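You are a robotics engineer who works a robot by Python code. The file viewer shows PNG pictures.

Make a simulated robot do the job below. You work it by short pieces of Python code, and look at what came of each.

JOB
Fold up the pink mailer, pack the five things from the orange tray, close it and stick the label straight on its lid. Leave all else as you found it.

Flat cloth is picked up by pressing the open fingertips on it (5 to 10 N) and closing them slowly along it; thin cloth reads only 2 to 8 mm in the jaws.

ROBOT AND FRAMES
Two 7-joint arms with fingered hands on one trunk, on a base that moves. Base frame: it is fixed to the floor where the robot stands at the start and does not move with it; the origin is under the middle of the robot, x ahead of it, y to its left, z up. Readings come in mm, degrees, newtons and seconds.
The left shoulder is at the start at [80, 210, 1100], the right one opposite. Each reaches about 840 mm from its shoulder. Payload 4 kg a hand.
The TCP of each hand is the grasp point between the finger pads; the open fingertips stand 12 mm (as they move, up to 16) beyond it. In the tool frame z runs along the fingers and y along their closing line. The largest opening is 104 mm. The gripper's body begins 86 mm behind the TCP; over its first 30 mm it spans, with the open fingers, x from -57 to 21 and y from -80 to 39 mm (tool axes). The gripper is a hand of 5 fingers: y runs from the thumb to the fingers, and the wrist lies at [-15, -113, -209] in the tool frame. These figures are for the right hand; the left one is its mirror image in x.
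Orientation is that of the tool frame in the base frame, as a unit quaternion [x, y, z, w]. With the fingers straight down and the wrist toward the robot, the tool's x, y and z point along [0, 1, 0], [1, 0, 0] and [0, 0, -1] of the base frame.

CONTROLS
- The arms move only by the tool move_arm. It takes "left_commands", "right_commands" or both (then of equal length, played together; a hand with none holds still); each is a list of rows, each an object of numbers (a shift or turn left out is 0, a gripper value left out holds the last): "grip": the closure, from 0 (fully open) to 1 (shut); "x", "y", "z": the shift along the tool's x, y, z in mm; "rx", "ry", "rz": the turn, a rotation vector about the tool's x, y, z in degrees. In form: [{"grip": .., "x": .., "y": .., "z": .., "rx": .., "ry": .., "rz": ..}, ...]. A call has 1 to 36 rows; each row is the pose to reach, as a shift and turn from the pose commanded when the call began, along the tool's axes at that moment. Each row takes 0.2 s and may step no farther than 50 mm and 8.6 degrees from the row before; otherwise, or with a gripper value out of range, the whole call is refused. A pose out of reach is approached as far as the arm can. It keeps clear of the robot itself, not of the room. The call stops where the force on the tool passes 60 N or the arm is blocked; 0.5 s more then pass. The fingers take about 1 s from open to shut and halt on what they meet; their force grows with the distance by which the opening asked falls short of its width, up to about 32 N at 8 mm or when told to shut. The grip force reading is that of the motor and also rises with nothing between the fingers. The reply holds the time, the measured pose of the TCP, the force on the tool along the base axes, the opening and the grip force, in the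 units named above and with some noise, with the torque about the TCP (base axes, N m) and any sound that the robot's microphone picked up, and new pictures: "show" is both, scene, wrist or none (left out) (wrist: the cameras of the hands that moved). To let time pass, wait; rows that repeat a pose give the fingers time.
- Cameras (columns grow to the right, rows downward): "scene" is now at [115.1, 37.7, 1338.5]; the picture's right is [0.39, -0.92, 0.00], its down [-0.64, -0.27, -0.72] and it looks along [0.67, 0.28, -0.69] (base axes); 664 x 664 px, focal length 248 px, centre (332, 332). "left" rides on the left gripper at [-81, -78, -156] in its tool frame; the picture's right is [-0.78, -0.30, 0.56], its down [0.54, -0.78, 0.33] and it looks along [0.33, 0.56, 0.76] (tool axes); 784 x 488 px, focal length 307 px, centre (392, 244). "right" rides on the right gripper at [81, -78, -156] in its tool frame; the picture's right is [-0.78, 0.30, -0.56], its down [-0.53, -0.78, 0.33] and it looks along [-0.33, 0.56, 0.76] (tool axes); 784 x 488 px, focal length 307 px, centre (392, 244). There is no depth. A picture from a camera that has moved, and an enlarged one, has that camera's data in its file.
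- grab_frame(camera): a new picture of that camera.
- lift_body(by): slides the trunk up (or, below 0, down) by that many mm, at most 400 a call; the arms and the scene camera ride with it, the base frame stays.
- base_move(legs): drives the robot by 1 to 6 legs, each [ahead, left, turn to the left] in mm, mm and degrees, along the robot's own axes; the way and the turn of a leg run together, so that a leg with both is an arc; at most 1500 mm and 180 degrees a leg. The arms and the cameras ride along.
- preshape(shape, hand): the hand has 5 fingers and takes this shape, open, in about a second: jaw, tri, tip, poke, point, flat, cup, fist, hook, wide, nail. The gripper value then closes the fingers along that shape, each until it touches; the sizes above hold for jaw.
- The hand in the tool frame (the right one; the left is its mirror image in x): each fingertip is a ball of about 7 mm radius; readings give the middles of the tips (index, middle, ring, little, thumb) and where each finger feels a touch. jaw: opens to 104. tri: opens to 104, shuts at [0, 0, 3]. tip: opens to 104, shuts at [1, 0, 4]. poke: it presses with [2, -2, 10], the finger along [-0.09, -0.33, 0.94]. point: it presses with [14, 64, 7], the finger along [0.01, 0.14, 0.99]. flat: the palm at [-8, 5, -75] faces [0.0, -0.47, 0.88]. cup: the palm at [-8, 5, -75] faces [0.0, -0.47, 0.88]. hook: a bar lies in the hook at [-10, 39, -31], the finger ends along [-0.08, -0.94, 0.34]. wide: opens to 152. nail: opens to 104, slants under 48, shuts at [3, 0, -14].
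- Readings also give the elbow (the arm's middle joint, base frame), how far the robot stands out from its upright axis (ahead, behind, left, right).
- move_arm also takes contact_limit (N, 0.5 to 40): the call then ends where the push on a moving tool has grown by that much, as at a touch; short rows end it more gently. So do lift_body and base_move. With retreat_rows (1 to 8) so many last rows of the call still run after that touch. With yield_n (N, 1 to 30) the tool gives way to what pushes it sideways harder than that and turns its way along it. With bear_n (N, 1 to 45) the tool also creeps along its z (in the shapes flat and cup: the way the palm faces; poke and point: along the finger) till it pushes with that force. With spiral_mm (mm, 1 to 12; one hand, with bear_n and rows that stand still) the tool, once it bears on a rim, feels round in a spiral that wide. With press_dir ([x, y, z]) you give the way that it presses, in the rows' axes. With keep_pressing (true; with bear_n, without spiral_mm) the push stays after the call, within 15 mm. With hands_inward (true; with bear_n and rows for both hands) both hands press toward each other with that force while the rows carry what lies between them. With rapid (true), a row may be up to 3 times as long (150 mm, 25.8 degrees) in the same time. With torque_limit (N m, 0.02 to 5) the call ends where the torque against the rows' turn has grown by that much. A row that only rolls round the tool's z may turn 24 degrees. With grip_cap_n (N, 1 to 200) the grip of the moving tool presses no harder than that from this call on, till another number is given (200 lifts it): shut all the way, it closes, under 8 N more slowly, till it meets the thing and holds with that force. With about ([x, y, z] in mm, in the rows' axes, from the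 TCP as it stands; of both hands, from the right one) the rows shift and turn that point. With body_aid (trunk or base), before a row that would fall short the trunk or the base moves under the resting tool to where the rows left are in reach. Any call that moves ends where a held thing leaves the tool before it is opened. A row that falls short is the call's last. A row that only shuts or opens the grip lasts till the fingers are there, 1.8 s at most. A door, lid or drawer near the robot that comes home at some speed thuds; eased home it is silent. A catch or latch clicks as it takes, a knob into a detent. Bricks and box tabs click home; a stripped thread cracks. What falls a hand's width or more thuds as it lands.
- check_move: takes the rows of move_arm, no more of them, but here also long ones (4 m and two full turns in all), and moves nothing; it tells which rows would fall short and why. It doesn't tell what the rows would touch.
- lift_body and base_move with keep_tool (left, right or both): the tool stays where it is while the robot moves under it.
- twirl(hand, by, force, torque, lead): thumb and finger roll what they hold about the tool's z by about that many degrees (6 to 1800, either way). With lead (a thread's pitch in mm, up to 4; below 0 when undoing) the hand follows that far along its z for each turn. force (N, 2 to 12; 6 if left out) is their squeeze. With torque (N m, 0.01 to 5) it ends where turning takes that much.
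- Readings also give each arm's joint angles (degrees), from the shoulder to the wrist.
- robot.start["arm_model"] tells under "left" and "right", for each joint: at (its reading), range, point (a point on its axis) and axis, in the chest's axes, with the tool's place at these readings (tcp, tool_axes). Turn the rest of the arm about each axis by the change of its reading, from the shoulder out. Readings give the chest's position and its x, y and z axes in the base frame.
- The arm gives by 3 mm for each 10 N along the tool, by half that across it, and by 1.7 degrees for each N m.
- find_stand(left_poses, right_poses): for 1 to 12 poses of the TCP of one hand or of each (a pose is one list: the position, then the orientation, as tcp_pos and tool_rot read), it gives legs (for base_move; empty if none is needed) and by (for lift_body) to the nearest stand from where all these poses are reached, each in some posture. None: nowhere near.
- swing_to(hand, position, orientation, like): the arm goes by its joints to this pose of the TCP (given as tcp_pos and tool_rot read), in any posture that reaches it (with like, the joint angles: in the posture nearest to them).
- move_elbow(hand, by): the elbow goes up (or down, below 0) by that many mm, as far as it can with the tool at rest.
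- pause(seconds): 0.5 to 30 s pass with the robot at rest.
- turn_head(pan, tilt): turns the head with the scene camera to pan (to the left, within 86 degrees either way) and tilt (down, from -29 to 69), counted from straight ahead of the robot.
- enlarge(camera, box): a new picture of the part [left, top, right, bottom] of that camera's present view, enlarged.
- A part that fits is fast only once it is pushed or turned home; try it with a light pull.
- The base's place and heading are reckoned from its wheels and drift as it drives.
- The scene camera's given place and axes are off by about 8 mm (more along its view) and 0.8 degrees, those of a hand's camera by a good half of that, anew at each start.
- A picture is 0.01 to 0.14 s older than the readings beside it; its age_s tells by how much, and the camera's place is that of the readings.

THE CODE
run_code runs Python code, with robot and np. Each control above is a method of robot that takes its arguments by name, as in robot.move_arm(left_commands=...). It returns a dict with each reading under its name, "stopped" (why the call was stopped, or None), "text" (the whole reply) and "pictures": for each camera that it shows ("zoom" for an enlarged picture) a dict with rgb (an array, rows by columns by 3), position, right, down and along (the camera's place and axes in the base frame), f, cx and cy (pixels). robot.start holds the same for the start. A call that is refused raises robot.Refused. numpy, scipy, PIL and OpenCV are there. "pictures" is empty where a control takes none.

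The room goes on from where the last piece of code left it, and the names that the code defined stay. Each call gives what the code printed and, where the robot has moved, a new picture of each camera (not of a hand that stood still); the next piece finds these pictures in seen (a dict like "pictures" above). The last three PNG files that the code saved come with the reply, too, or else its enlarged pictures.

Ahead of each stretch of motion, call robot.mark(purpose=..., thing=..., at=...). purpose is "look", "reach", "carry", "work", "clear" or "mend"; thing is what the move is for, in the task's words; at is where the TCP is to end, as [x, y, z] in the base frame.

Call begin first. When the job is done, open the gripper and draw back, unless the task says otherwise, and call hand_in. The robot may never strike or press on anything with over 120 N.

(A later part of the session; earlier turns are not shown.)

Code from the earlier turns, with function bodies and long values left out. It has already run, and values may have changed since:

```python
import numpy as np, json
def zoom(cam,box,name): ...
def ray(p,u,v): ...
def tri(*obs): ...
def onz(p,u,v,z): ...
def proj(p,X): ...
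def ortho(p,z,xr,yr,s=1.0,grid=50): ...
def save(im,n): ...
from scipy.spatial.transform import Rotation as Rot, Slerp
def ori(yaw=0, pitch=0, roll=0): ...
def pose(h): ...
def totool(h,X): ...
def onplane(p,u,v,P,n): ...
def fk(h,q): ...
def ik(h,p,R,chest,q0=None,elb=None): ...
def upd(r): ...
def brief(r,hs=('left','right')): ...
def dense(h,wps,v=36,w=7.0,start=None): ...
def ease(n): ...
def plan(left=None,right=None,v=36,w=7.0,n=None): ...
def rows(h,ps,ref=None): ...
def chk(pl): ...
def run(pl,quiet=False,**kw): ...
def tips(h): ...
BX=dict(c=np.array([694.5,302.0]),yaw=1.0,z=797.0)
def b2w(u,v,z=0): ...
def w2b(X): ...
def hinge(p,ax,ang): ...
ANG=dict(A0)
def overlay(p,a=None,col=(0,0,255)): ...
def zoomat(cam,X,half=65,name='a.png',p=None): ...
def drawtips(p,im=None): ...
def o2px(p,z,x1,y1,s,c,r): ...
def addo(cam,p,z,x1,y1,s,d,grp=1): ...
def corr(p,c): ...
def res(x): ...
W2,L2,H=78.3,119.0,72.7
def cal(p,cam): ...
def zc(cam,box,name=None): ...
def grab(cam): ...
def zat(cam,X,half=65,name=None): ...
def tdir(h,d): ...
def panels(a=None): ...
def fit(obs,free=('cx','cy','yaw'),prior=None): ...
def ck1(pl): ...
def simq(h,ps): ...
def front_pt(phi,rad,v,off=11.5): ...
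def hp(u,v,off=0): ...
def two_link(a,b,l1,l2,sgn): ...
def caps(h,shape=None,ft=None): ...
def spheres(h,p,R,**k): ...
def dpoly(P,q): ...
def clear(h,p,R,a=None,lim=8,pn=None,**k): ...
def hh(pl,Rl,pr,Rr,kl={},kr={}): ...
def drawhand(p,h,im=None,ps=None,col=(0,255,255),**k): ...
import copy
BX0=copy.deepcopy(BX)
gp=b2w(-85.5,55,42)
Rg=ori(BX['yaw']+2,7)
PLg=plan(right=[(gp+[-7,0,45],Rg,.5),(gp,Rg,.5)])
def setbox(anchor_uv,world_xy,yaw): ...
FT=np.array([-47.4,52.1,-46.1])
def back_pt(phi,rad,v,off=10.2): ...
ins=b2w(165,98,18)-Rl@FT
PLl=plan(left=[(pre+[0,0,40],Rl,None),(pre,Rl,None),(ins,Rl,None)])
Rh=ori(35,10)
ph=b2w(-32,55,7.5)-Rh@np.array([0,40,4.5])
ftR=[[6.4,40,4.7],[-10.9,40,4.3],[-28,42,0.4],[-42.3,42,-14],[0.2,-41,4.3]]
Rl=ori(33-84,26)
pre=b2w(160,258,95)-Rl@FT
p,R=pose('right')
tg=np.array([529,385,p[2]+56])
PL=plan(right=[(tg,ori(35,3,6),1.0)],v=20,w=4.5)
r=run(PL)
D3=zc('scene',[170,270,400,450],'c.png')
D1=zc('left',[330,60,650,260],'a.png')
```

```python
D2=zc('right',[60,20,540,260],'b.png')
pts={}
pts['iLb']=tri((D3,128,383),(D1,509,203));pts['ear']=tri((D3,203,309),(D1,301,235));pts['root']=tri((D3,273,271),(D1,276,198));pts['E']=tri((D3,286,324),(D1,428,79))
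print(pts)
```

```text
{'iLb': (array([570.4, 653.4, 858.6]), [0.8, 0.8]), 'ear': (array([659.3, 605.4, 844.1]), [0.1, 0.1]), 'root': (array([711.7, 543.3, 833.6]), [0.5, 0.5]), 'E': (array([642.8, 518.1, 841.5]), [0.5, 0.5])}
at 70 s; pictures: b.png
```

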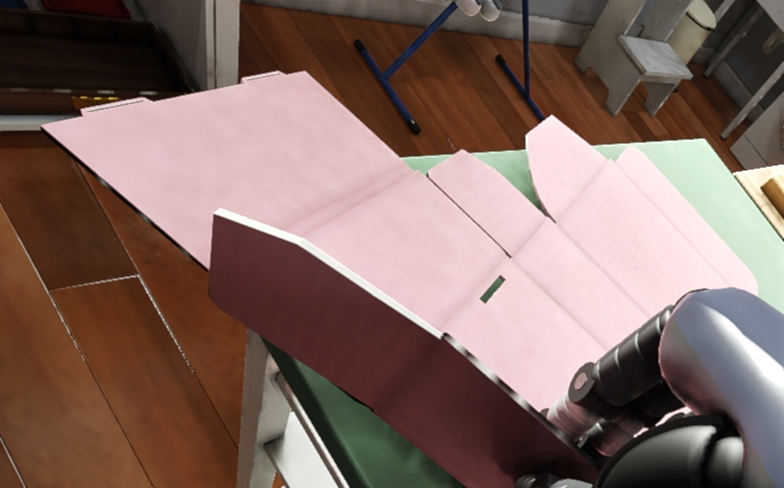

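```python
pts['d4']=tri((D3,190,211),(D2,553,116));pts['d3']=tri((D3,198,241),(D2,527,137));pts['lidL']=tri((D3,241,180),(D2,611,161));pts['iLf']=tri((D3,155,519),(D2,42,126));pts['ear2']=tri((D3,203,309),(D2,463,151))
print(pts)
# tilted model
pn0=panels();src=np.array([pn0['iL'][2],pn0['ebL'][2],pn0['back'][2]*.5+pn0['lid'][1]*.5,pn0['base'][2],pn0['dL'][4],pn0['lid'][2],pn0['iL'][3]])
dst=np.array([pts[k][0] for k in('iLb','ear','root','E','d4','lidL','iLf')])
Rk,_=Rot.align_vectors(dst-dst.mean(0),src-src.mean(0));pnT={k:Rk.apply(q-src.mean(0))+dst.mean(0) for k,q in pn0.items()}
print('resid',np.linalg.norm(Rk.apply(src-src.mean(0))+dst.mean(0)-dst,axis=1).round(1),Rk.as_euler('ZYX',degrees=True))
cen=pnT['base'].mean(0);BX['c']=cen[:2].copy();BX['yaw']=BX0['yaw']+Rk.as_euler('ZYX',degrees=True)[0];print(cen,BX)
Rl=ori(BX['yaw']-86,26)
for v in(255,230,200,170,140,120,98):
    p_=b2w(158,v,17)-Rl@FT;print(v,clear('left',p_,Rl,pn=pnT,lim=6))
```

```text
{'iLb': (array([570.4, 653.4, 858.6]), [0.8, 0.8]), 'ear': (array([659.3, 605.4, 844.1]), [0.1, 0.1]), 'root': (array([711.7, 543.3, 833.6]), [0.5, 0.5]), 'E': (array([642.8, 518.1, 841.5]), [0.5, 0.5]), 'd4': (array([793.5, 649.8, 833.5]), [0.9, 0.9]), 'd3': (array([758.8, 637.1, 823.1]), [0.5, 0.5]), 'lidL': (array([846.1, 603.7, 824.6]), [0.1, 0.1]), 'iLf': (array([443.3, 591.8, 874.7]), [0.7, 0.7]), 'ear2': (array([661.1, 606.1, 841.4]), [0.5, 0.5])}
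resid [2.4 2.9 2.5 1.3 1.1 2.  2.8] [26.95288364  4.44268485  6.93813701]
[621.06773401 376.48812208 833.97604205] {'c': array([621.06773401, 376.48812208]), 'yaw': np.float64(25.39914954732753), 'z': 803.4}
255 []
230 []
200 [('dL', 'f2', 0), ('dL', 't2', 1), ('dL', 'f1', 3)]
170 [('dL', 'f0', -9), ('dL', 'f2', -6), ('dL', 'f1', -6)]
140 [('lid', 'f0', -6), ('lid', 't0', -5), ('lid', 't2', -5), ('dL', 'f2', -11), ('dL', 'f1', -11), ('dL', 'f0', -9)]
120 [('lid', 'f2', -10), ('lid', 'f0', -9), ('lid', 'f1', -9), ('dL', 'palm', -12), ('dL', 'f3', -11), ('dL', 'f1', -11)]
98 [('back', 'th2', 6), ('lid', 'f3', -10), ('lid', 'f1', -10), ('lid', 't3', -9), ('iL', 'cam', 3), ('dL', 'palm', -11), ('dL', 'f3', -10), ('dL', 'f0', -7)]
at 70 s; pictures: none, as the robot has not moved
```

```python
p,R=pose('right');print(w2b(p))
setbox(tuple(w2b(p)[:2]),p[:2],32)
Rl=ori(32-85,25);pre=b2w(158,250,18)-Rl@FT
PL=plan(left=[(pre,Rl,None)],right=[(p+[0,0,24],ori(42,1,8),1.0)],v=22,w=4)
PL['left']=[(a,b,None) for a,b,c in PL['left']]
print(ck1(PL),simq('left',PL['left'])[-1],clear('left',pre,Rl,pn={}))
robot.mark(purpose='reach',thing='pink mailer back wall',at=pre.round().tolist())
r=run(PL);print(tips('left'))
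D3=zc('scene',[170,270,400,450],'c.png');D1=zc('left',[330,60,650,260],'a.png');D2=zc('right',[60,0,540,240],'b.png')
```

```text
[-77.   46.7  97. ]
every row is in reach [  64.   40.  -41.   26.   90.  -83. -119.] []
t 71.7 stopped: None
left [644.8, 732.7, 758.0] [0.924, 0.311, 0.072, 0.209] F [-0.2, 0.3, 0.2] gap 0.0 gf 0.1 q [64.6, 38.8, -40.0, 28.0, 89.3, -83.5, -118.2]
right [530.0, 383.9, 925.5] [0.409, 0.91, 0.036, -0.058] F [0.1, -0.2, -0.5] gap 0.0 gf 22.0 q [-48.5, 2.3, 10.9, 116.7, 8.3, -81.1, -0.1]
  >> right_touch: [[13.2, -0.1, 4.5], [-10.1, -2.0, 3.2], [-25.8, -2.6, 0.3], -, [1.9, -4.3, 3.0]]
[[681.2 664.2 820.4]
 [705.6 670.4 815.4]
 [717.4 689.7 821.6]
 [720.2 724.  821.9]
 [631.2 682.2 824.5]]
at 72 s; pictures: scene, right, left, c.png, a.png, b.png
```

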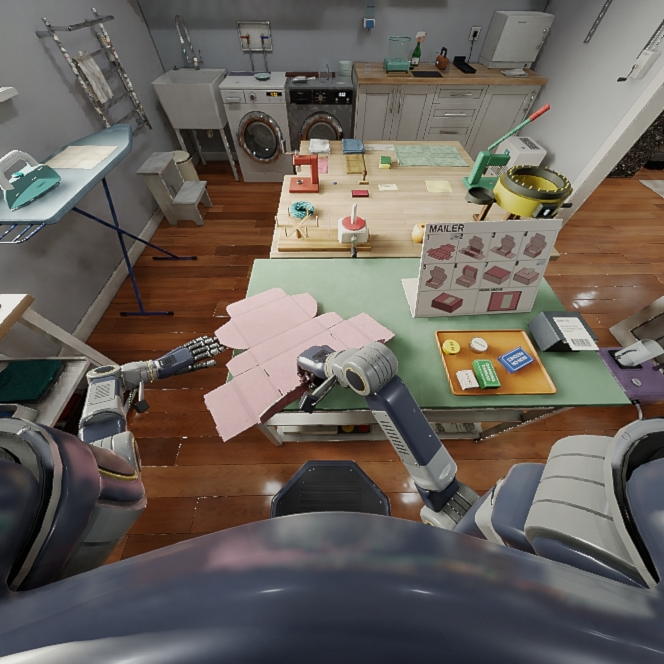

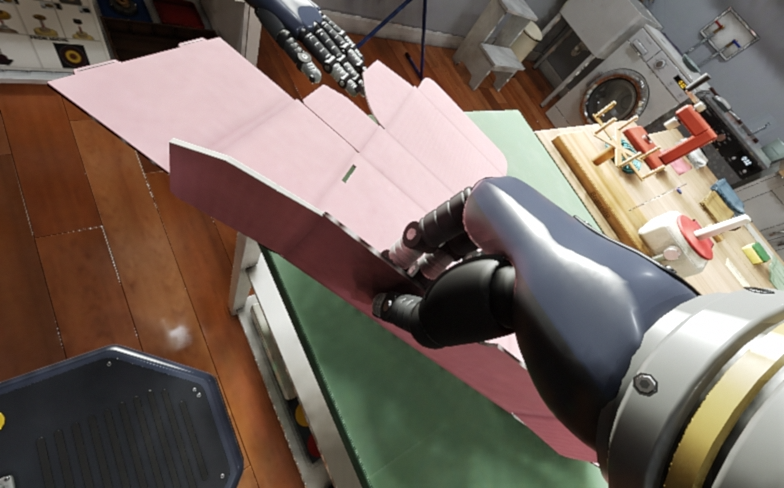

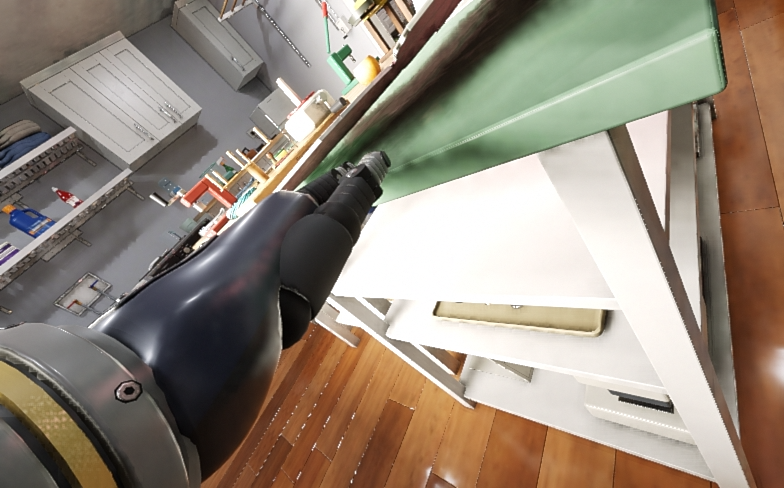

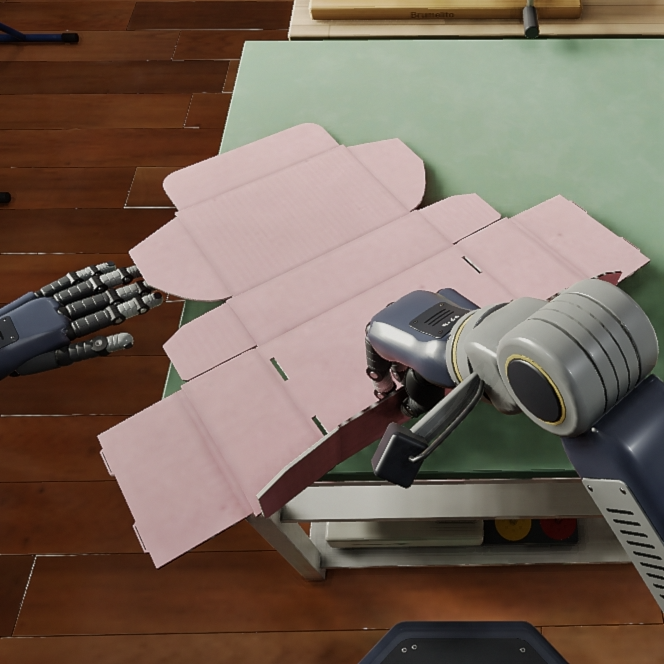

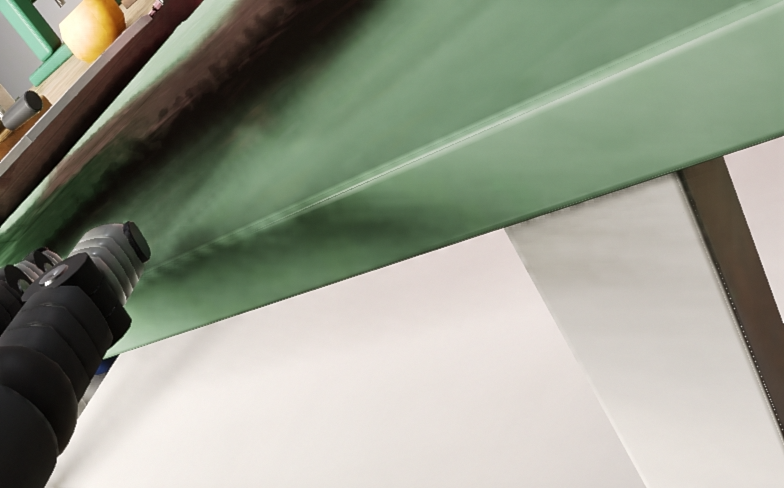

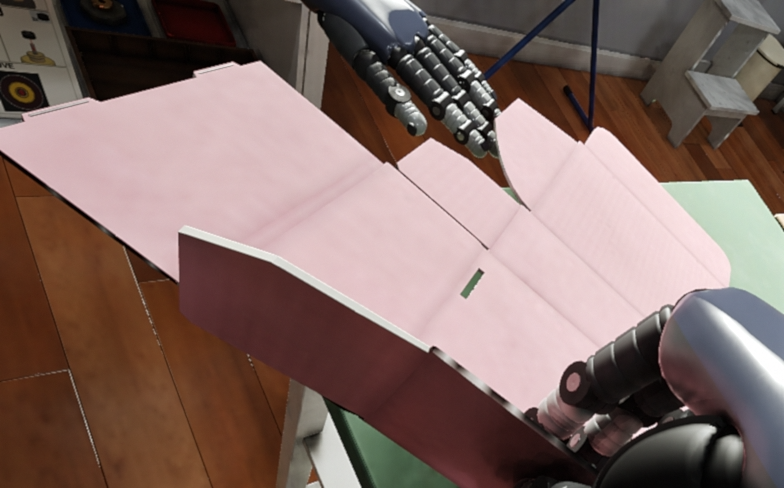

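```python
pts=dict(iLb=tri((D3,96,437),(D2,261,61)),ear=tri((D3,162,345),(D2,432,138)),root=tri((D3,227,299),(D2,528,207)),E=tri((D3,257,346),(D2,489,248)),d4=tri((D3,128,250),(D2,519,98)),lidL=tri((D3,175,213),(D2,583,142)),iLf=tri((D3,156,568),(D2,0,150)))
print(pts)
pn0=panels();src=np.array([pn0['iL'][2],pn0['ebL'][2],pn0['back'][2]*.5+pn0['lid'][1]*.5,pn0['base'][2],pn0['dL'][4],pn0['lid'][2],pn0['iL'][3]])
dst=np.array([pts[k][0] for k in('iLb','ear','root','E','d4','lidL','iLf')])
Rk,_=Rot.align_vectors(dst-dst.mean(0),src-src.mean(0));pnT={k:Rk.apply(q-src.mean(0))+dst.mean(0) for k,q in pn0.items()}
print('resid',np.linalg.norm(Rk.apply(src-src.mean(0))+dst.mean(0)-dst,axis=1).round(1))
ex=pnT['base'][1]-pnT['base'][0];BX['yaw']=float(np.degrees(np.arctan2(ex[1],ex[0])));BX['c']=pnT['base'].mean(0)[:2].copy();print(BX,pnT['base'].round(),w2b(tips('left')[4]))
Rl=ori(BX['yaw']-86,25)
for v in(230,200,170,140,120,98):
    p_=b2w(146,v,19)-Rl@FT;print(v,clear('left',p_,Rl,pn=pnT,lim=6))
```

```text
{'iLb': (array([510.9, 655.6, 884.3]), [0.5, 0.5]), 'ear': (array([608.1, 628.1, 865. ]), [0.1, 0.1]), 'root': (array([667.1, 578.4, 853.4]), [1.5, 1.5]), 'E': (array([606.7, 535.8, 866.5]), [0.2, 0.2]), 'd4': (array([729.1, 699.2, 848.1]), [0.3, 0.3]), 'lidL': (array([787. , 663.1, 839.2]), [1.6, 1.6]), 'iLf': (array([402. , 572.1, 899.9]), [0.2, 0.2])}
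resid [1.5 1.8 2.5 2.6 2.2 2.7 4.2]
{'c': array([615.35508994, 395.42175757]), 'yaw': 37.137472552397384, 'z': 803.4} [[623. 253. 855.]
 [747. 347. 837.]
 [607. 538. 865.]
 [483. 444. 883.]] [185.8 219.1  21.1]
230 []
200 []
170 []
140 [('dL', 'palm', 0), ('dL', 'f0', 2), ('dL', 'f1', 3)]
120 [('lid', 'f0', 1), ('lid', 'f2', 6), ('iL', 'cam', 1), ('dL', 'palm', -11), ('dL', 'f1', -1), ('dL', 'f0', 0)]
98 [('lid', 'f0', -3), ('lid', 'f2', 1), ('lid', 'f1', 1), ('iL', 'cam', -9), ('dL', 'palm', -15), ('dL', 'f1', -4), ('dL', 'f2', -2)]
at 72 s; pictures: none, as the robot has not moved
```

```python
Rl=ori(BX['yaw']-88,25)
p_=b2w(166,100,19)-Rl@FT;print(clear('left',p_,Rl,pn=pnT,lim=8))
PL=plan(left=[(p_,Rl,None)],v=22);PL['left']=[(a,b,None) for a,b,c in PL['left']]
print(ck1(PL))
robot.mark(purpose='reach',thing='pink mailer back wall',at=p_.round().tolist())
r=run(PL);print(tips('left'),w2b(tips('left')[4]))
D3=zc('scene',[170,270,400,450],'c.png')
```

```text
[('lid', 'f0', -5), ('lid', 'f2', -2), ('lid', 'f1', -2), ('dL', 'palm', -17), ('dL', 'f1', -6), ('dL', 'f2', -5), ('table', 't1', 7)]
every row is in reach
t 73.5 stopped: None
left [705.9, 627.5, 757.8] [0.921, 0.325, 0.07, 0.202] F [-0.8, -0.3, -0.6] gap 0.0 gf 0.1 q [56.5, 29.9, -42.9, 43.2, 88.5, -69.0, -105.0]
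  >> right_touch: [[3.6, 2.6, 3.5], [-8.3, -0.3, 3.8], [-24.7, -5.3, -3.4], -, [-2.4, -2.2, 2.4]]
[[745.  559.5 819.1]
 [769.2 566.5 813.9]
 [781.4 586.3 820.2]
 [782.3 620.3 820.6]
 [694.6 576.1 824. ]] [172.3  96.2  20.6]
at 73 s; pictures: scene, left, c.png
```

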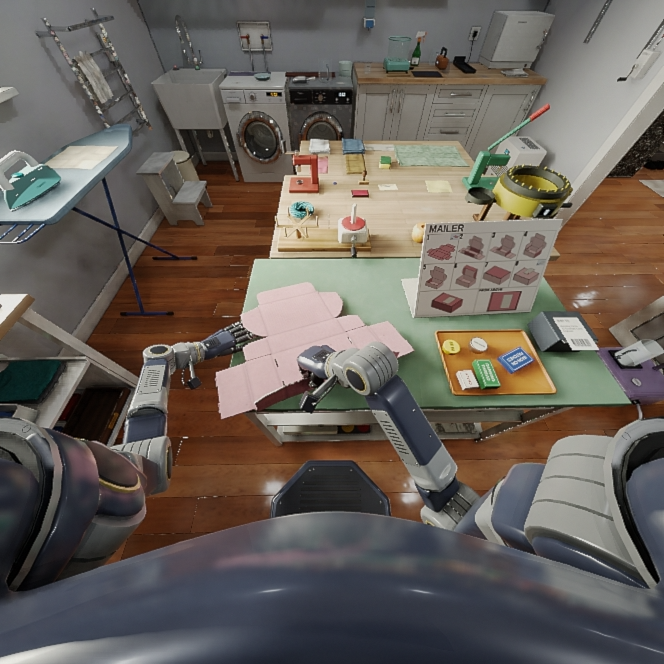

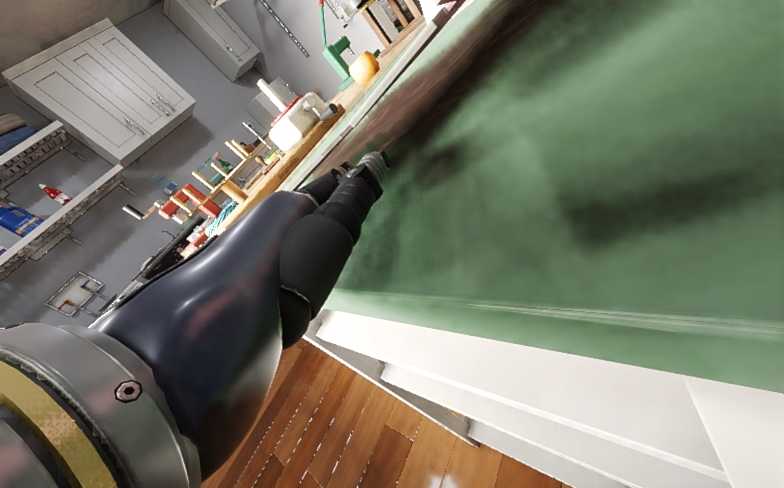

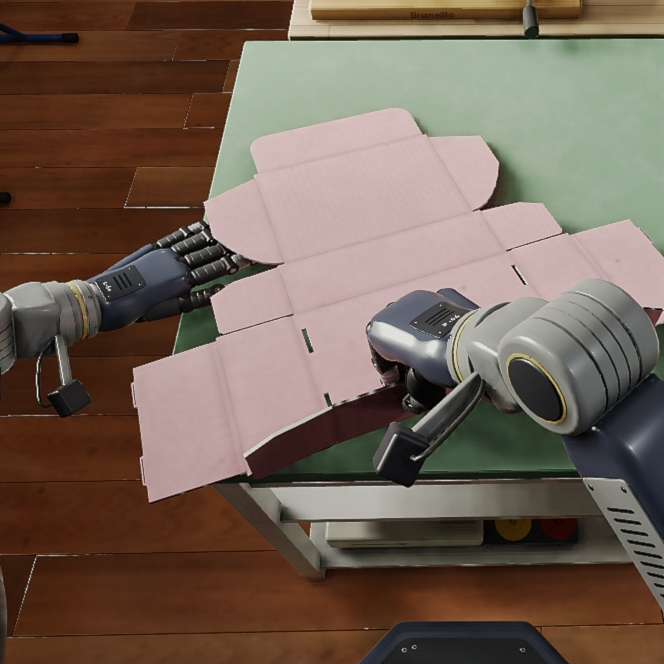

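```python
D2=zc('right',[60,0,600,300],'b.png');D1=zc('left',[300,0,620,200],'a.png');print(robot.pause(seconds=0.5)['right_fingertips'])
```

```text
[[2.8, 7.7, 4.1], [-10.7, 3.9, 3.7], [-26.2, -0.6, -2.1], [-42.5, 2.7, -13.0], [-0.4, -7.3, 1.9]]
at 74 s; pictures: scene, b.png, a.png
```

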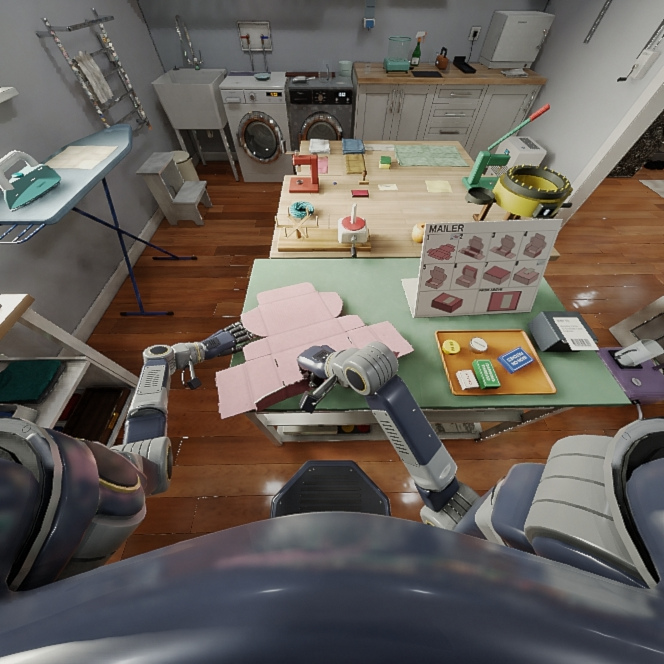

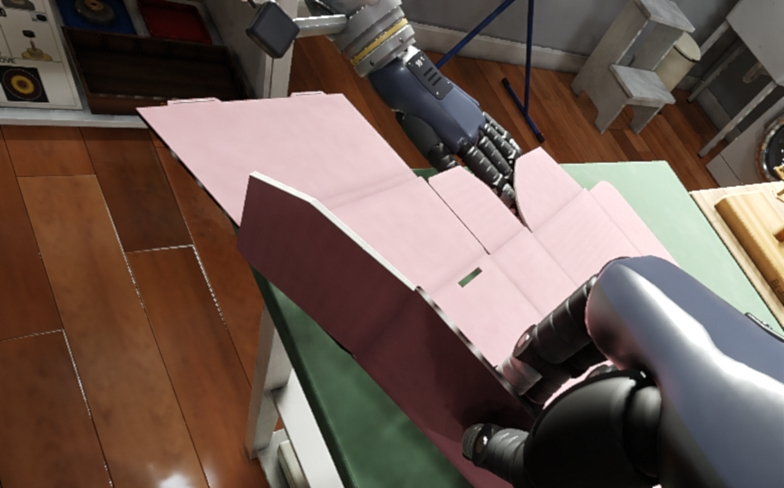

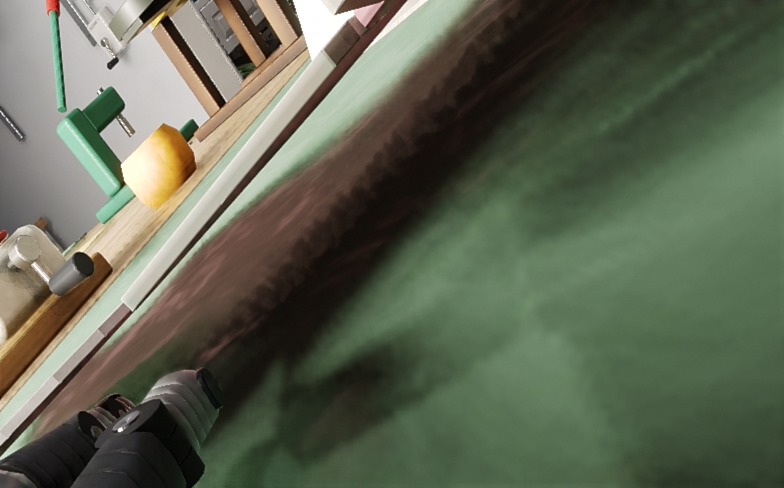

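```python
D3=zc('scene',[170,270,400,450],'c.png')
pts=dict(iLb=tri((D3,132,369),(D2,342,93)),ear=tri((D3,212,297),(D2,461,165)),root=tri((D3,282,264),(D2,529,229)),E=tri((D3,295,316),(D2,490,254)),d4=tri((D3,204,203),(D2,541,147)),lidL=tri((D3,256,175),(D2,585,189)),iLf=tri((D3,150,501),(D2,135,107)))
print(pts)
def tiltfit(pts):
    pn0=panels();S_=dict(iLb=pn0['iL'][2],ear=pn0['ebL'][2],root=pn0['back'][2]*.5+pn0['lid'][1]*.5,E=pn0['base'][2],d4=pn0['dL'][4],lidL=pn0['lid'][2],iLf=pn0['iL'][3])
    src=np.array([S_[k] for k in pts]);dst=np.array([pts[k][0] for k in pts])
    Rk,_=Rot.align_vectors(dst-dst.mean(0),src-src.mean(0));pnT={k:Rk.apply(q-src.mean(0))+dst.mean(0) for k,q in pn0.items()}
    print('resid',np.linalg.norm(Rk.apply(src-src.mean(0))+dst.mean(0)-dst,axis=1).round(1))
    ex=pnT['base'][1]-pnT['base'][0];BX['yaw']=float(np.degrees(np.arctan2(ex[1],ex[0])));BX['c']=pnT['base'].mean(0)[:2].copy();return pnT
pnT=tiltfit(pts);print(BX,pnT['base'].round(),[w2b(t) for t in tips('left')],w2b(pose('right')[0]),clear('left',*pose('left'),pn=pnT))
```

```text
{'iLb': (array([580.4, 646.4, 872.8]), [0.7, 0.7]), 'ear': (array([664.9, 592.2, 859.9]), [0.2, 0.2]), 'root': (array([711.2, 530.2, 849.6]), [0.1, 0.1]), 'E': (array([640.7, 503.5, 865. ]), [0.6, 0.6]), 'd4': (array([797.7, 631.3, 843.8]), [1.0, 1.0]), 'lidL': (array([849.8, 585.3, 829.8]), [0.3, 0.3]), 'iLf': (array([451.1, 587.6, 902.5]), [0.6, 0.6])}
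resid [5.5 2.4 2.9 3.5 4.3 1.6 4.4]
{'c': array([617.50207332, 365.31884832]), 'yaw': 23.20882440115863, 'z': 803.4} [[592. 225. 867.]
 [734. 286. 843.]
 [643. 505. 864.]
 [501. 444. 887.]] [array([193.7, 128.2,  15.7]), array([218.7, 125.1,  10.5]), array([237.7, 138.5,  16.8]), array([251.9, 169.4,  17.2]), array([153.9, 163.3,  20.6])] [-72.8  51.1 121.9] [('dL', 'f0', 5), ('dL', 'f2', 6), ('dL', 'f1', 8), ('table', 't1', 6)]
at 74 s; pictures: c.png
```

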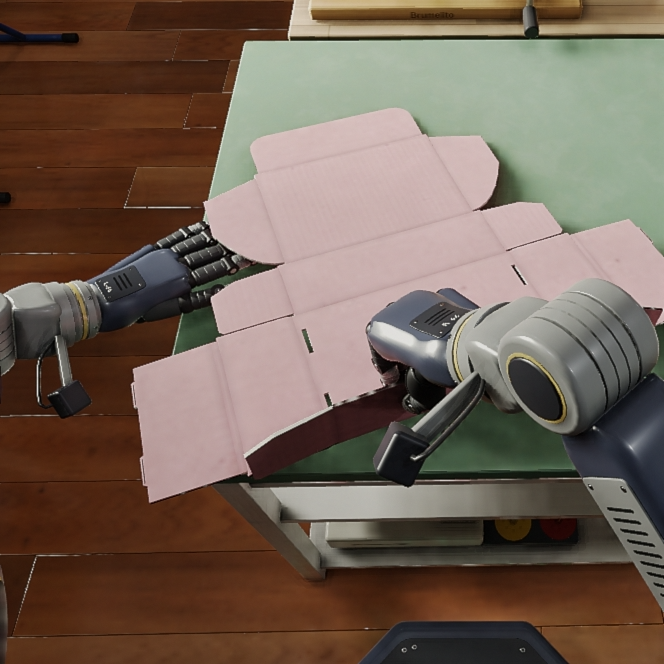

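```python
p,R=pose('right');tg=np.array([p[0]-4,p[1]-2,846.])
PL=plan(right=[(tg,ori(40,9,0),1.0)],v=22,w=4)
robot.mark(purpose='carry',thing='pink mailer',at=tg.round().tolist())
r=run(PL)
D3=zc('scene',[170,270,400,450],'c.png');D2=zc('right',[60,0,600,300],'b.png')
```

```text
t 75.5 stopped: None
right [526.7, 380.9, 845.6] [0.425, 0.902, 0.069, 0.031] F [0.9, -0.9, -0.5] gap 0.0 gf 21.9 q [-57.1, -12.0, 9.1, 109.1, -6.1, -52.1, 11.2]
  >> left_touch: [-, -, [30.2, 69.8, -60.2], -, -]
  >> right_touch: [[6.7, 3.3, 5.5], [-9.6, -1.1, 3.8], [-25.5, -4.7, -1.8], -, [-1.2, -2.0, 2.0]]
at 75 s; pictures: scene, right, c.png, b.png
```

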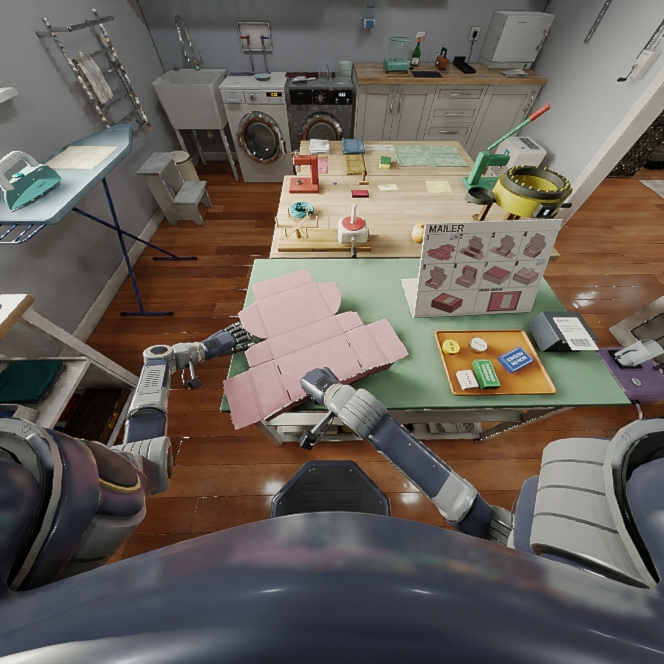

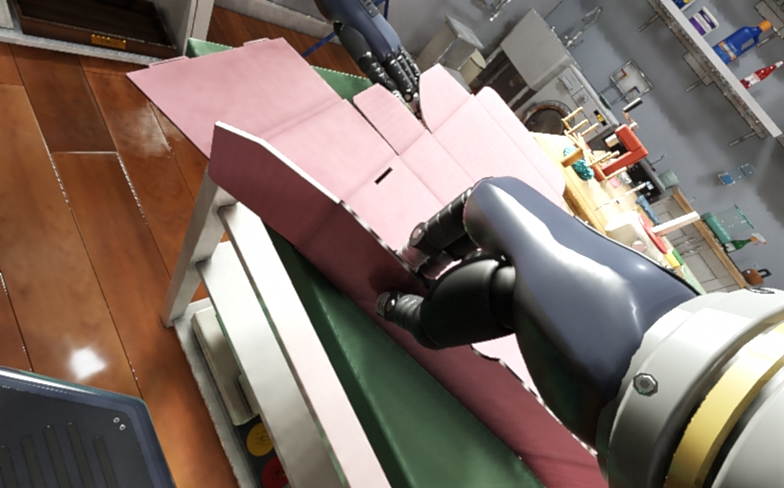

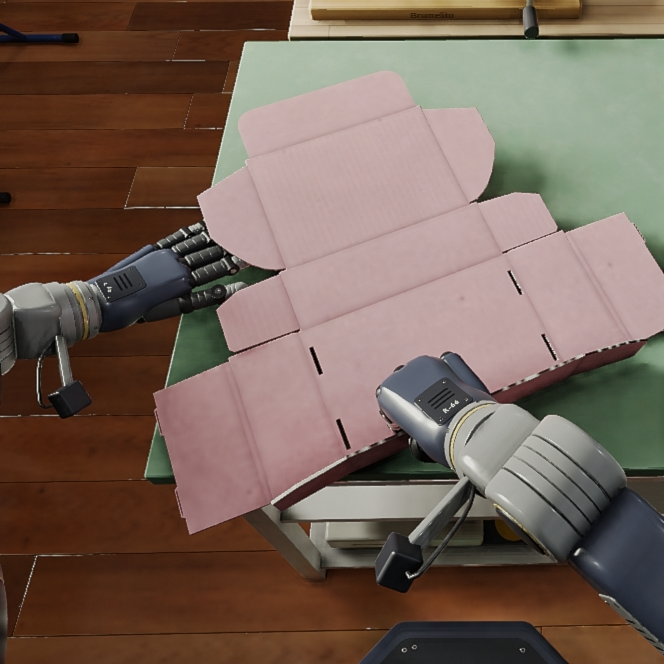

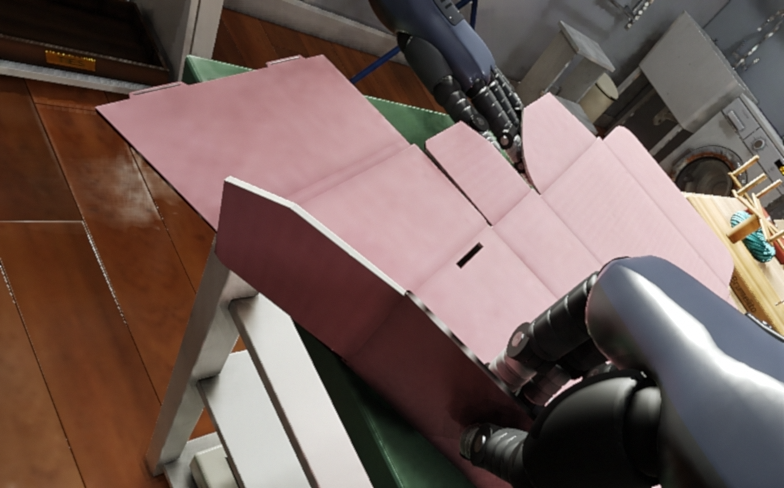

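```python
pts=dict(iLb=tri((D3,153,394),(D2,324,55)),ear=tri((D3,217,309),(D2,462,121)),root=tri((D3,281,270),(D2,536,191)),E=tri((D3,299,331),(D2,492,225)),d4=tri((D3,197,196),(D2,549,93)),lidL=tri((D3,246,161),(D2,599,137)),iLf=tri((D3,190,534),(D2,95,107)))
print(pts);pnT=tiltfit(pts);print(BX,pnT['base'].round(),[w2b(t) for t in tips('left')],w2b(pose('right')[0]))
ftR=[[6.4,48,4.2],[-10.9,49,4.4],[-28.5,50,0.3],[-43,49,-16],[0.2,-49,3.2]]
Rh=ori(BX['yaw']+4,7);ph=b2w(-30,52,7.3)-Rh@np.array([0,48.5,4.3])
print(ph,clear('right',ph,Rh,ft=ftR))
```

```text
{'iLb': (array([577.2, 644.7, 820.3]), [0.9, 0.9]), 'ear': (array([666. , 595.2, 832.9]), [0.2, 0.2]), 'root': (array([716.4, 535.4, 830.2]), [0.8, 0.8]), 'E': (array([646.2, 507.8, 822.4]), [1.2, 1.2]), 'd4': (array([800.1, 637.8, 853.2]), [0.2, 0.2]), 'lidL': (array([850.7, 591.1, 854.7]), [0.1, 0.1]), 'iLf': (array([447.4, 586.4, 803.3]), [0.3, 0.3])}
resid [3.  2.3 3.1 1.2 2.7 0.6 1.6]
{'c': array([626.34775387, 367.84831045]), 'yaw': 24.50559747723861, 'z': 803.4} [[606. 228. 795.]
 [746. 292. 818.]
 [647. 508. 822.]
 [506. 444. 798.]] [array([186.8, 125.1,  15.5]), array([212.1, 121.3,  11.7]), array([229.7, 134.6,  16. ]), array([245.9, 165. ,  17.1]), array([147.8, 161.1,  20.4])] [-85.3  53.2  42.2]
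[534.71826763 379.49679679 809.0572853 ] [('base', 't1', -1), ('base', 't0', -1), ('base', 't2', 3), ('front', 'thenar', 3), ('table', 't4', 2), ('table', 't1', 3), ('table', 't0', 3)]
at 75 s; pictures: none, as the robot has not moved
```

```python
p,R=pose('right')
Rh=ori(BX['yaw']+4,8);ph=b2w(-31,52,7.3)-Rh@np.array([0,48.5,4.3])
robot.mark(purpose='work',thing='hold the pink mailer down',at=ph.round().tolist())
sl=Slerp([0,1],Rot.from_matrix([R,Rh]))
ps=[(p,R,0.75),(p*.6+(ph+[0,0,36])*.4,sl(.4).as_matrix(),0.45),(ph+[0,0,34],sl(.8).as_matrix(),0.2),(ph+[0,0,26],Rh,0.2),(ph+[0,0,14],Rh,0.2),(ph+[0,0,5],Rh,0.2)]
r=run({'right':ps})
p,R=pose('right')
r=run({'right':[(p+[0,0,-d],R,None) for d in(3,6,9,10,10)]},bear_n=28,keep_pressing=True,press_dir=tdir('right',[0,0,-1]));print(r['right_fingertips'],tips('right'))
D3=zc('scene',[170,270,400,450],'c.png');D2=zc('right',[60,0,600,300],'b.png')
```

```text
t 78.2 stopped: None
right [533.5, 380.9, 813.2] [0.509, 0.858, 0.061, 0.038] F [-0.5, 0.2, 1.6] gap 84.2 gf 0.1 q [-56.1, -10.8, 3.7, 102.4, -21.2, -51.0, 31.4]
  >> left_touch: [-, -, [29.7, 71.7, -62.6], -, [-46.9, 57.3, -52.1]]
  >> right_touch: [-, [-11.2, 49.0, 12.0], -, -, -]
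t 79.7 stopped: None
right [534.2, 382.5, 803.0] [0.507, 0.856, 0.087, 0.053] F [-5.8, -4.9, 27.4] gap 83.5 gf 0.1 q [-55.7, -12.1, 2.5, 99.6, -25.9, -44.7, 36.3]
  >> left_touch: [[-12.8, 76.1, -46.7], -, -, -, [-49.5, 62.6, -46.9]]
  >> right_touch: [-, [-10.2, 47.8, 10.9], -, -, -]
[[6.2, 49.6, 3.9], [-11.7, 48.2, 3.5], [-27.8, 48.8, -0.2], [-41.9, 49.9, -15.1], [0.2, -50.9, 3.2]] [[574.5 411.7 809.2]
 [581.8 395.3 809.4]
 [589.4 381.1 813.2]
 [594.5 367.8 828. ]
 [491.  359.  789.6]]
at 80 s; pictures: scene, right, left, c.png, b.png
```

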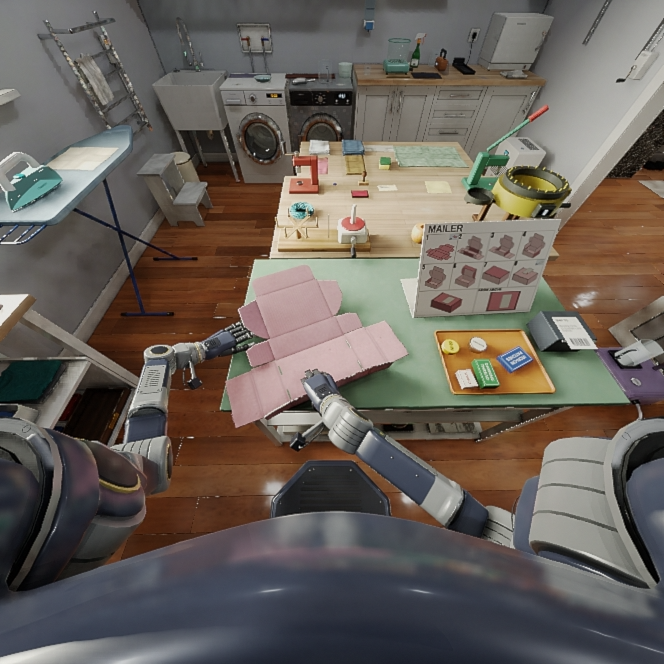

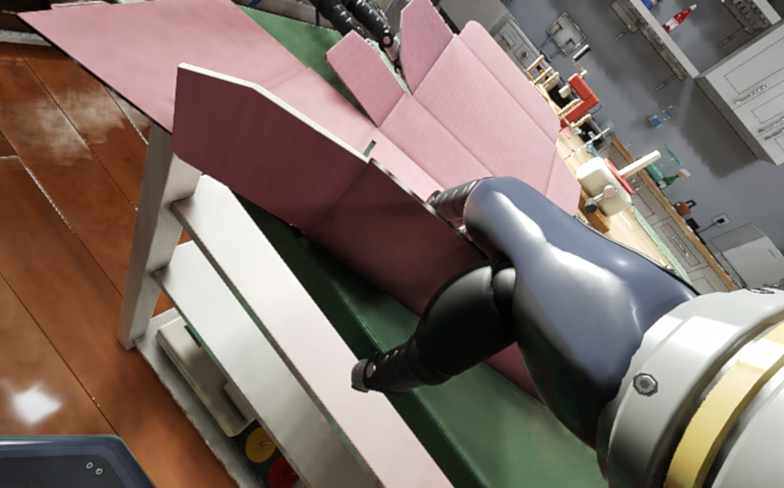

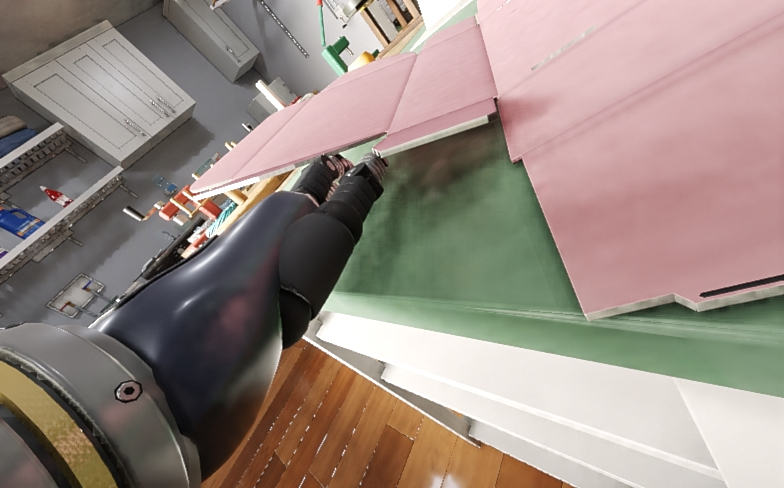

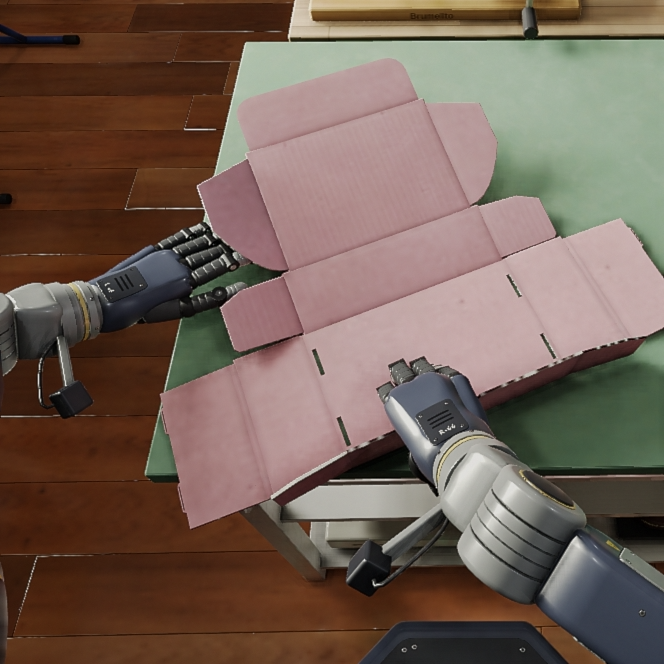

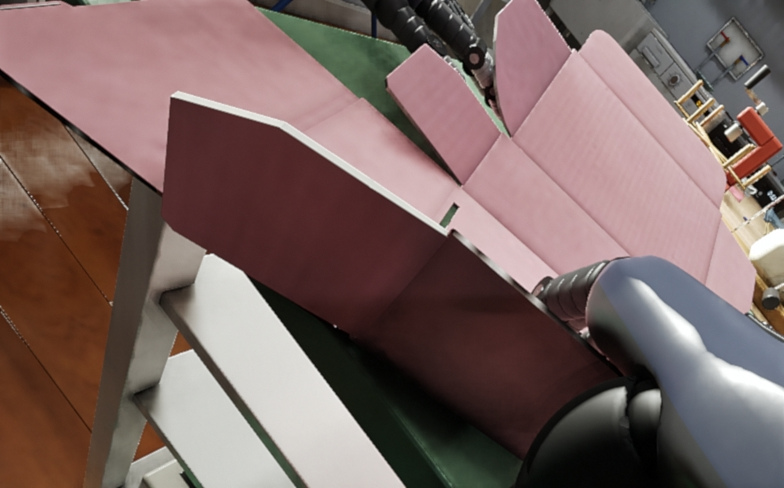

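```python
ANG.update(back=10,ebL=15,dL=15,lid=0,efL=-10,efR=-10)
fit([(D3,'iL',2,160,394),(D3,'iL',3,191,529),(D3,'iR',2,622,218),(D3,'base',2,303,334),(D3,'lid',2,247,153),(D3,'lid',3,423,100),(D3,'lid',1,283,270),(D3,'dL',4,197,186),(D3,'ebL',2,220,309),(D2,'lid',2,574,50),(D2,'lid',1,509,136),(D2,'ebL',2,424,43),(D2,'base',2,461,186),(D2,'front',2,453,230)],free=('cx','cy','yaw','back','lid','dL','ebL','front'))
save(overlay(D3),'a.png')
print([w2b(t) for t in tips('left')],[w2b(t) for t in tips('right')])
def maxpush(h,p,R,key='back',rng=range(150,-1,-1),parts=('back','lid','ebL','dL','tuck'),base=dict(lid=0,dL=0,ebL=0)):
    N,P,Rd=spheres(h,p,R);res={}
    for a in rng:
        pn=panels({**base,key:a})
        for k in parts:
            if k in res: continue
            d=dpoly(P,pn[k])-Rd-1.5
            if d.min()<0: res[k]=(a,N[d.argmin()])
        if len(res)>=4: break
    return res
yw=BX['yaw']
for (u,v,z),ry,pit,rl in [((148,160,21),-75,25,0),((150,158,22),-76,27,14),((150,145,23),-77,29,24),((148,120,23),-78,30,26),((144,100,24),-79,31,26),((138,97,27),-80,31,18),((131,97,34),-81,30,8),((122,97,43),-82,29,0)]:
    R_=ori(yw+ry,pit,rl);p_=b2w(u,v,z)-R_@FT
    print((u,v,z),maxpush('left',p_,R_,rng=range(80,-1,-1)),clear('left',p_,R_,pn={k:q for k,q in panels().items() if k in('iL','oL')},lim=8))
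```

```text
{'cx': 627.4, 'cy': 367.3, 'yaw': 24.3, 'back': 18.6, 'lid': -1.0, 'dL': 18.1, 'ebL': 13.1, 'front': 81.5} res [1.  0.6 2.3 0.7 1.9 2.5 6.2 0.8 1.6 1.1 3.1 0.8 1.  0.6]
[array([185.1, 127.8,  13.9]), array([209.3, 123.5,  12.2]), array([227.6, 137. ,  16.1]), array([242.8, 167.4,  17.3]), array([145.1, 165.6,  20.8])] [array([-30. ,  62.2,   5.8]), array([-30.1,  44.2,   6. ]), array([-29. ,  28.2,   9.8]), array([-29.8,  13.9,  24.6]), array([-127.8,   48.4,  -13.8])]
(148, 160, 21) {'dL': (24, 'f0'), 'lid': (7, 't1')} []
(150, 158, 22) {'dL': (30, 'f0'), 'lid': (16, 't1')} []
(150, 145, 23) {'dL': (34, 'f0'), 'lid': (24, 't0'), 'ebL': (24, 'th2')} []
(148, 120, 23) {'dL': (40, 'palm'), 'lid': (33, 'f0'), 'ebL': (29, 'th2'), 'back': (25, 't4')} []
(144, 100, 24) {'dL': (45, 'palm'), 'lid': (37, 'f0'), 'ebL': (32, 'th2'), 'back': (30, 'th2')} [('iL', 'cam', 6)]
(138, 97, 27) {'dL': (44, 'palm'), 'lid': (37, 'f0'), 'ebL': (36, 'th2'), 'back': (35, 'th2')} []
(131, 97, 34) {'dL': (45, 'palm'), 'ebL': (43, 'th2'), 'back': (42, 'th2'), 'lid': (39, 't4')} []
(122, 97, 43) {'ebL': (53, 'th2'), 'back': (52, 'th2'), 'dL': (49, 'palm'), 'lid': (48, 't4')} []
at 80 s; pictures: a.png
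```

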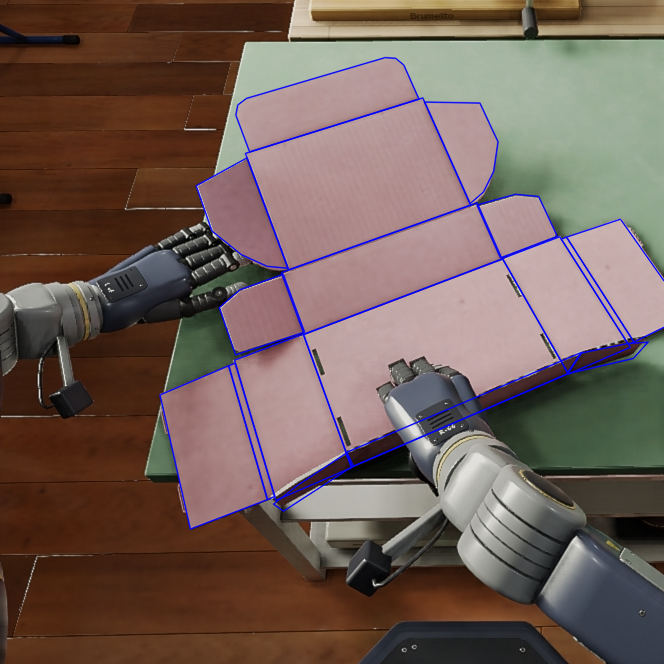

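```python
WP=[]
for (u,v,z),ry,pit,rl in [((149,160,22),-76,27,13),((149,145,22),-77,29,24),((148,120,22),-78,30,27),((144,100,23),-79,31,27),((138,95,27),-81,31,19),((131,94,34),-83,30,9),((122,94,43),-85,29,2)]:
    R_=ori(yw+ry,pit,rl);WP.append((b2w(u,v,z)-R_@FT,R_,None))
Rb=ori(yw-87,28)
for a in(66,80,94): WP.append((back_pt(a,60,94)-Rb@FT,Rb,None))
PL=plan(left=WP,v=14,w=5);PL['left']=[(a,b,None) for a,b,c in PL['left']]
more=[(back_pt(a,60,94)-Rb@FT,Rb,None) for a in(110,130,150)]
print(len(PL['left']),ck1({'left':PL['left']+more}),simq('left',PL['left'])[[5,9,-1]])
robot.mark(purpose='work',thing='pink mailer back wall',at=WP[-1][0].round().tolist())
r=run(PL);print(r['left_fingertips'],w2b(tips('left')[4]),r['right_force'])
D3=zc('scene',[170,270,400,450],'c.png');D2=zc('right',[200,0,740,330],'b.png')
```

```text
19 every row is in reach [[  55.   26.  -40.   49.   92.  -62. -128.]
 [  49.   26.  -40.   48.   96.  -59. -130.]
 [  53.   26.  -48.   54.   88.  -72. -100.]]
t 84.7 stopped: None
left [699.2, 529.0, 802.1] [0.942, 0.225, 0.056, 0.241] F [2.5, 1.3, -0.3] gap 0.0 gf 0.1 q [53.5, 27.2, -49.2, 54.4, 90.1, -71.9, -99.5]
  >> left_touch: [-, -, -, -, [-50.6, 54.3, -52.5]]
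  >> right_touch: [-, [-10.1, 53.6, 12.7], -, -, -]
[[-12.2, 96.4, -23.4], [11.4, 103.0, -15.2], [32.8, 97.6, -23.4], [54.9, 74.9, -34.8], [-42.2, 56.6, -47.1]] [91.1 89.  67.3] [-3.9, -7.6, 26.8]
at 85 s; pictures: scene, left, c.png, b.png
```

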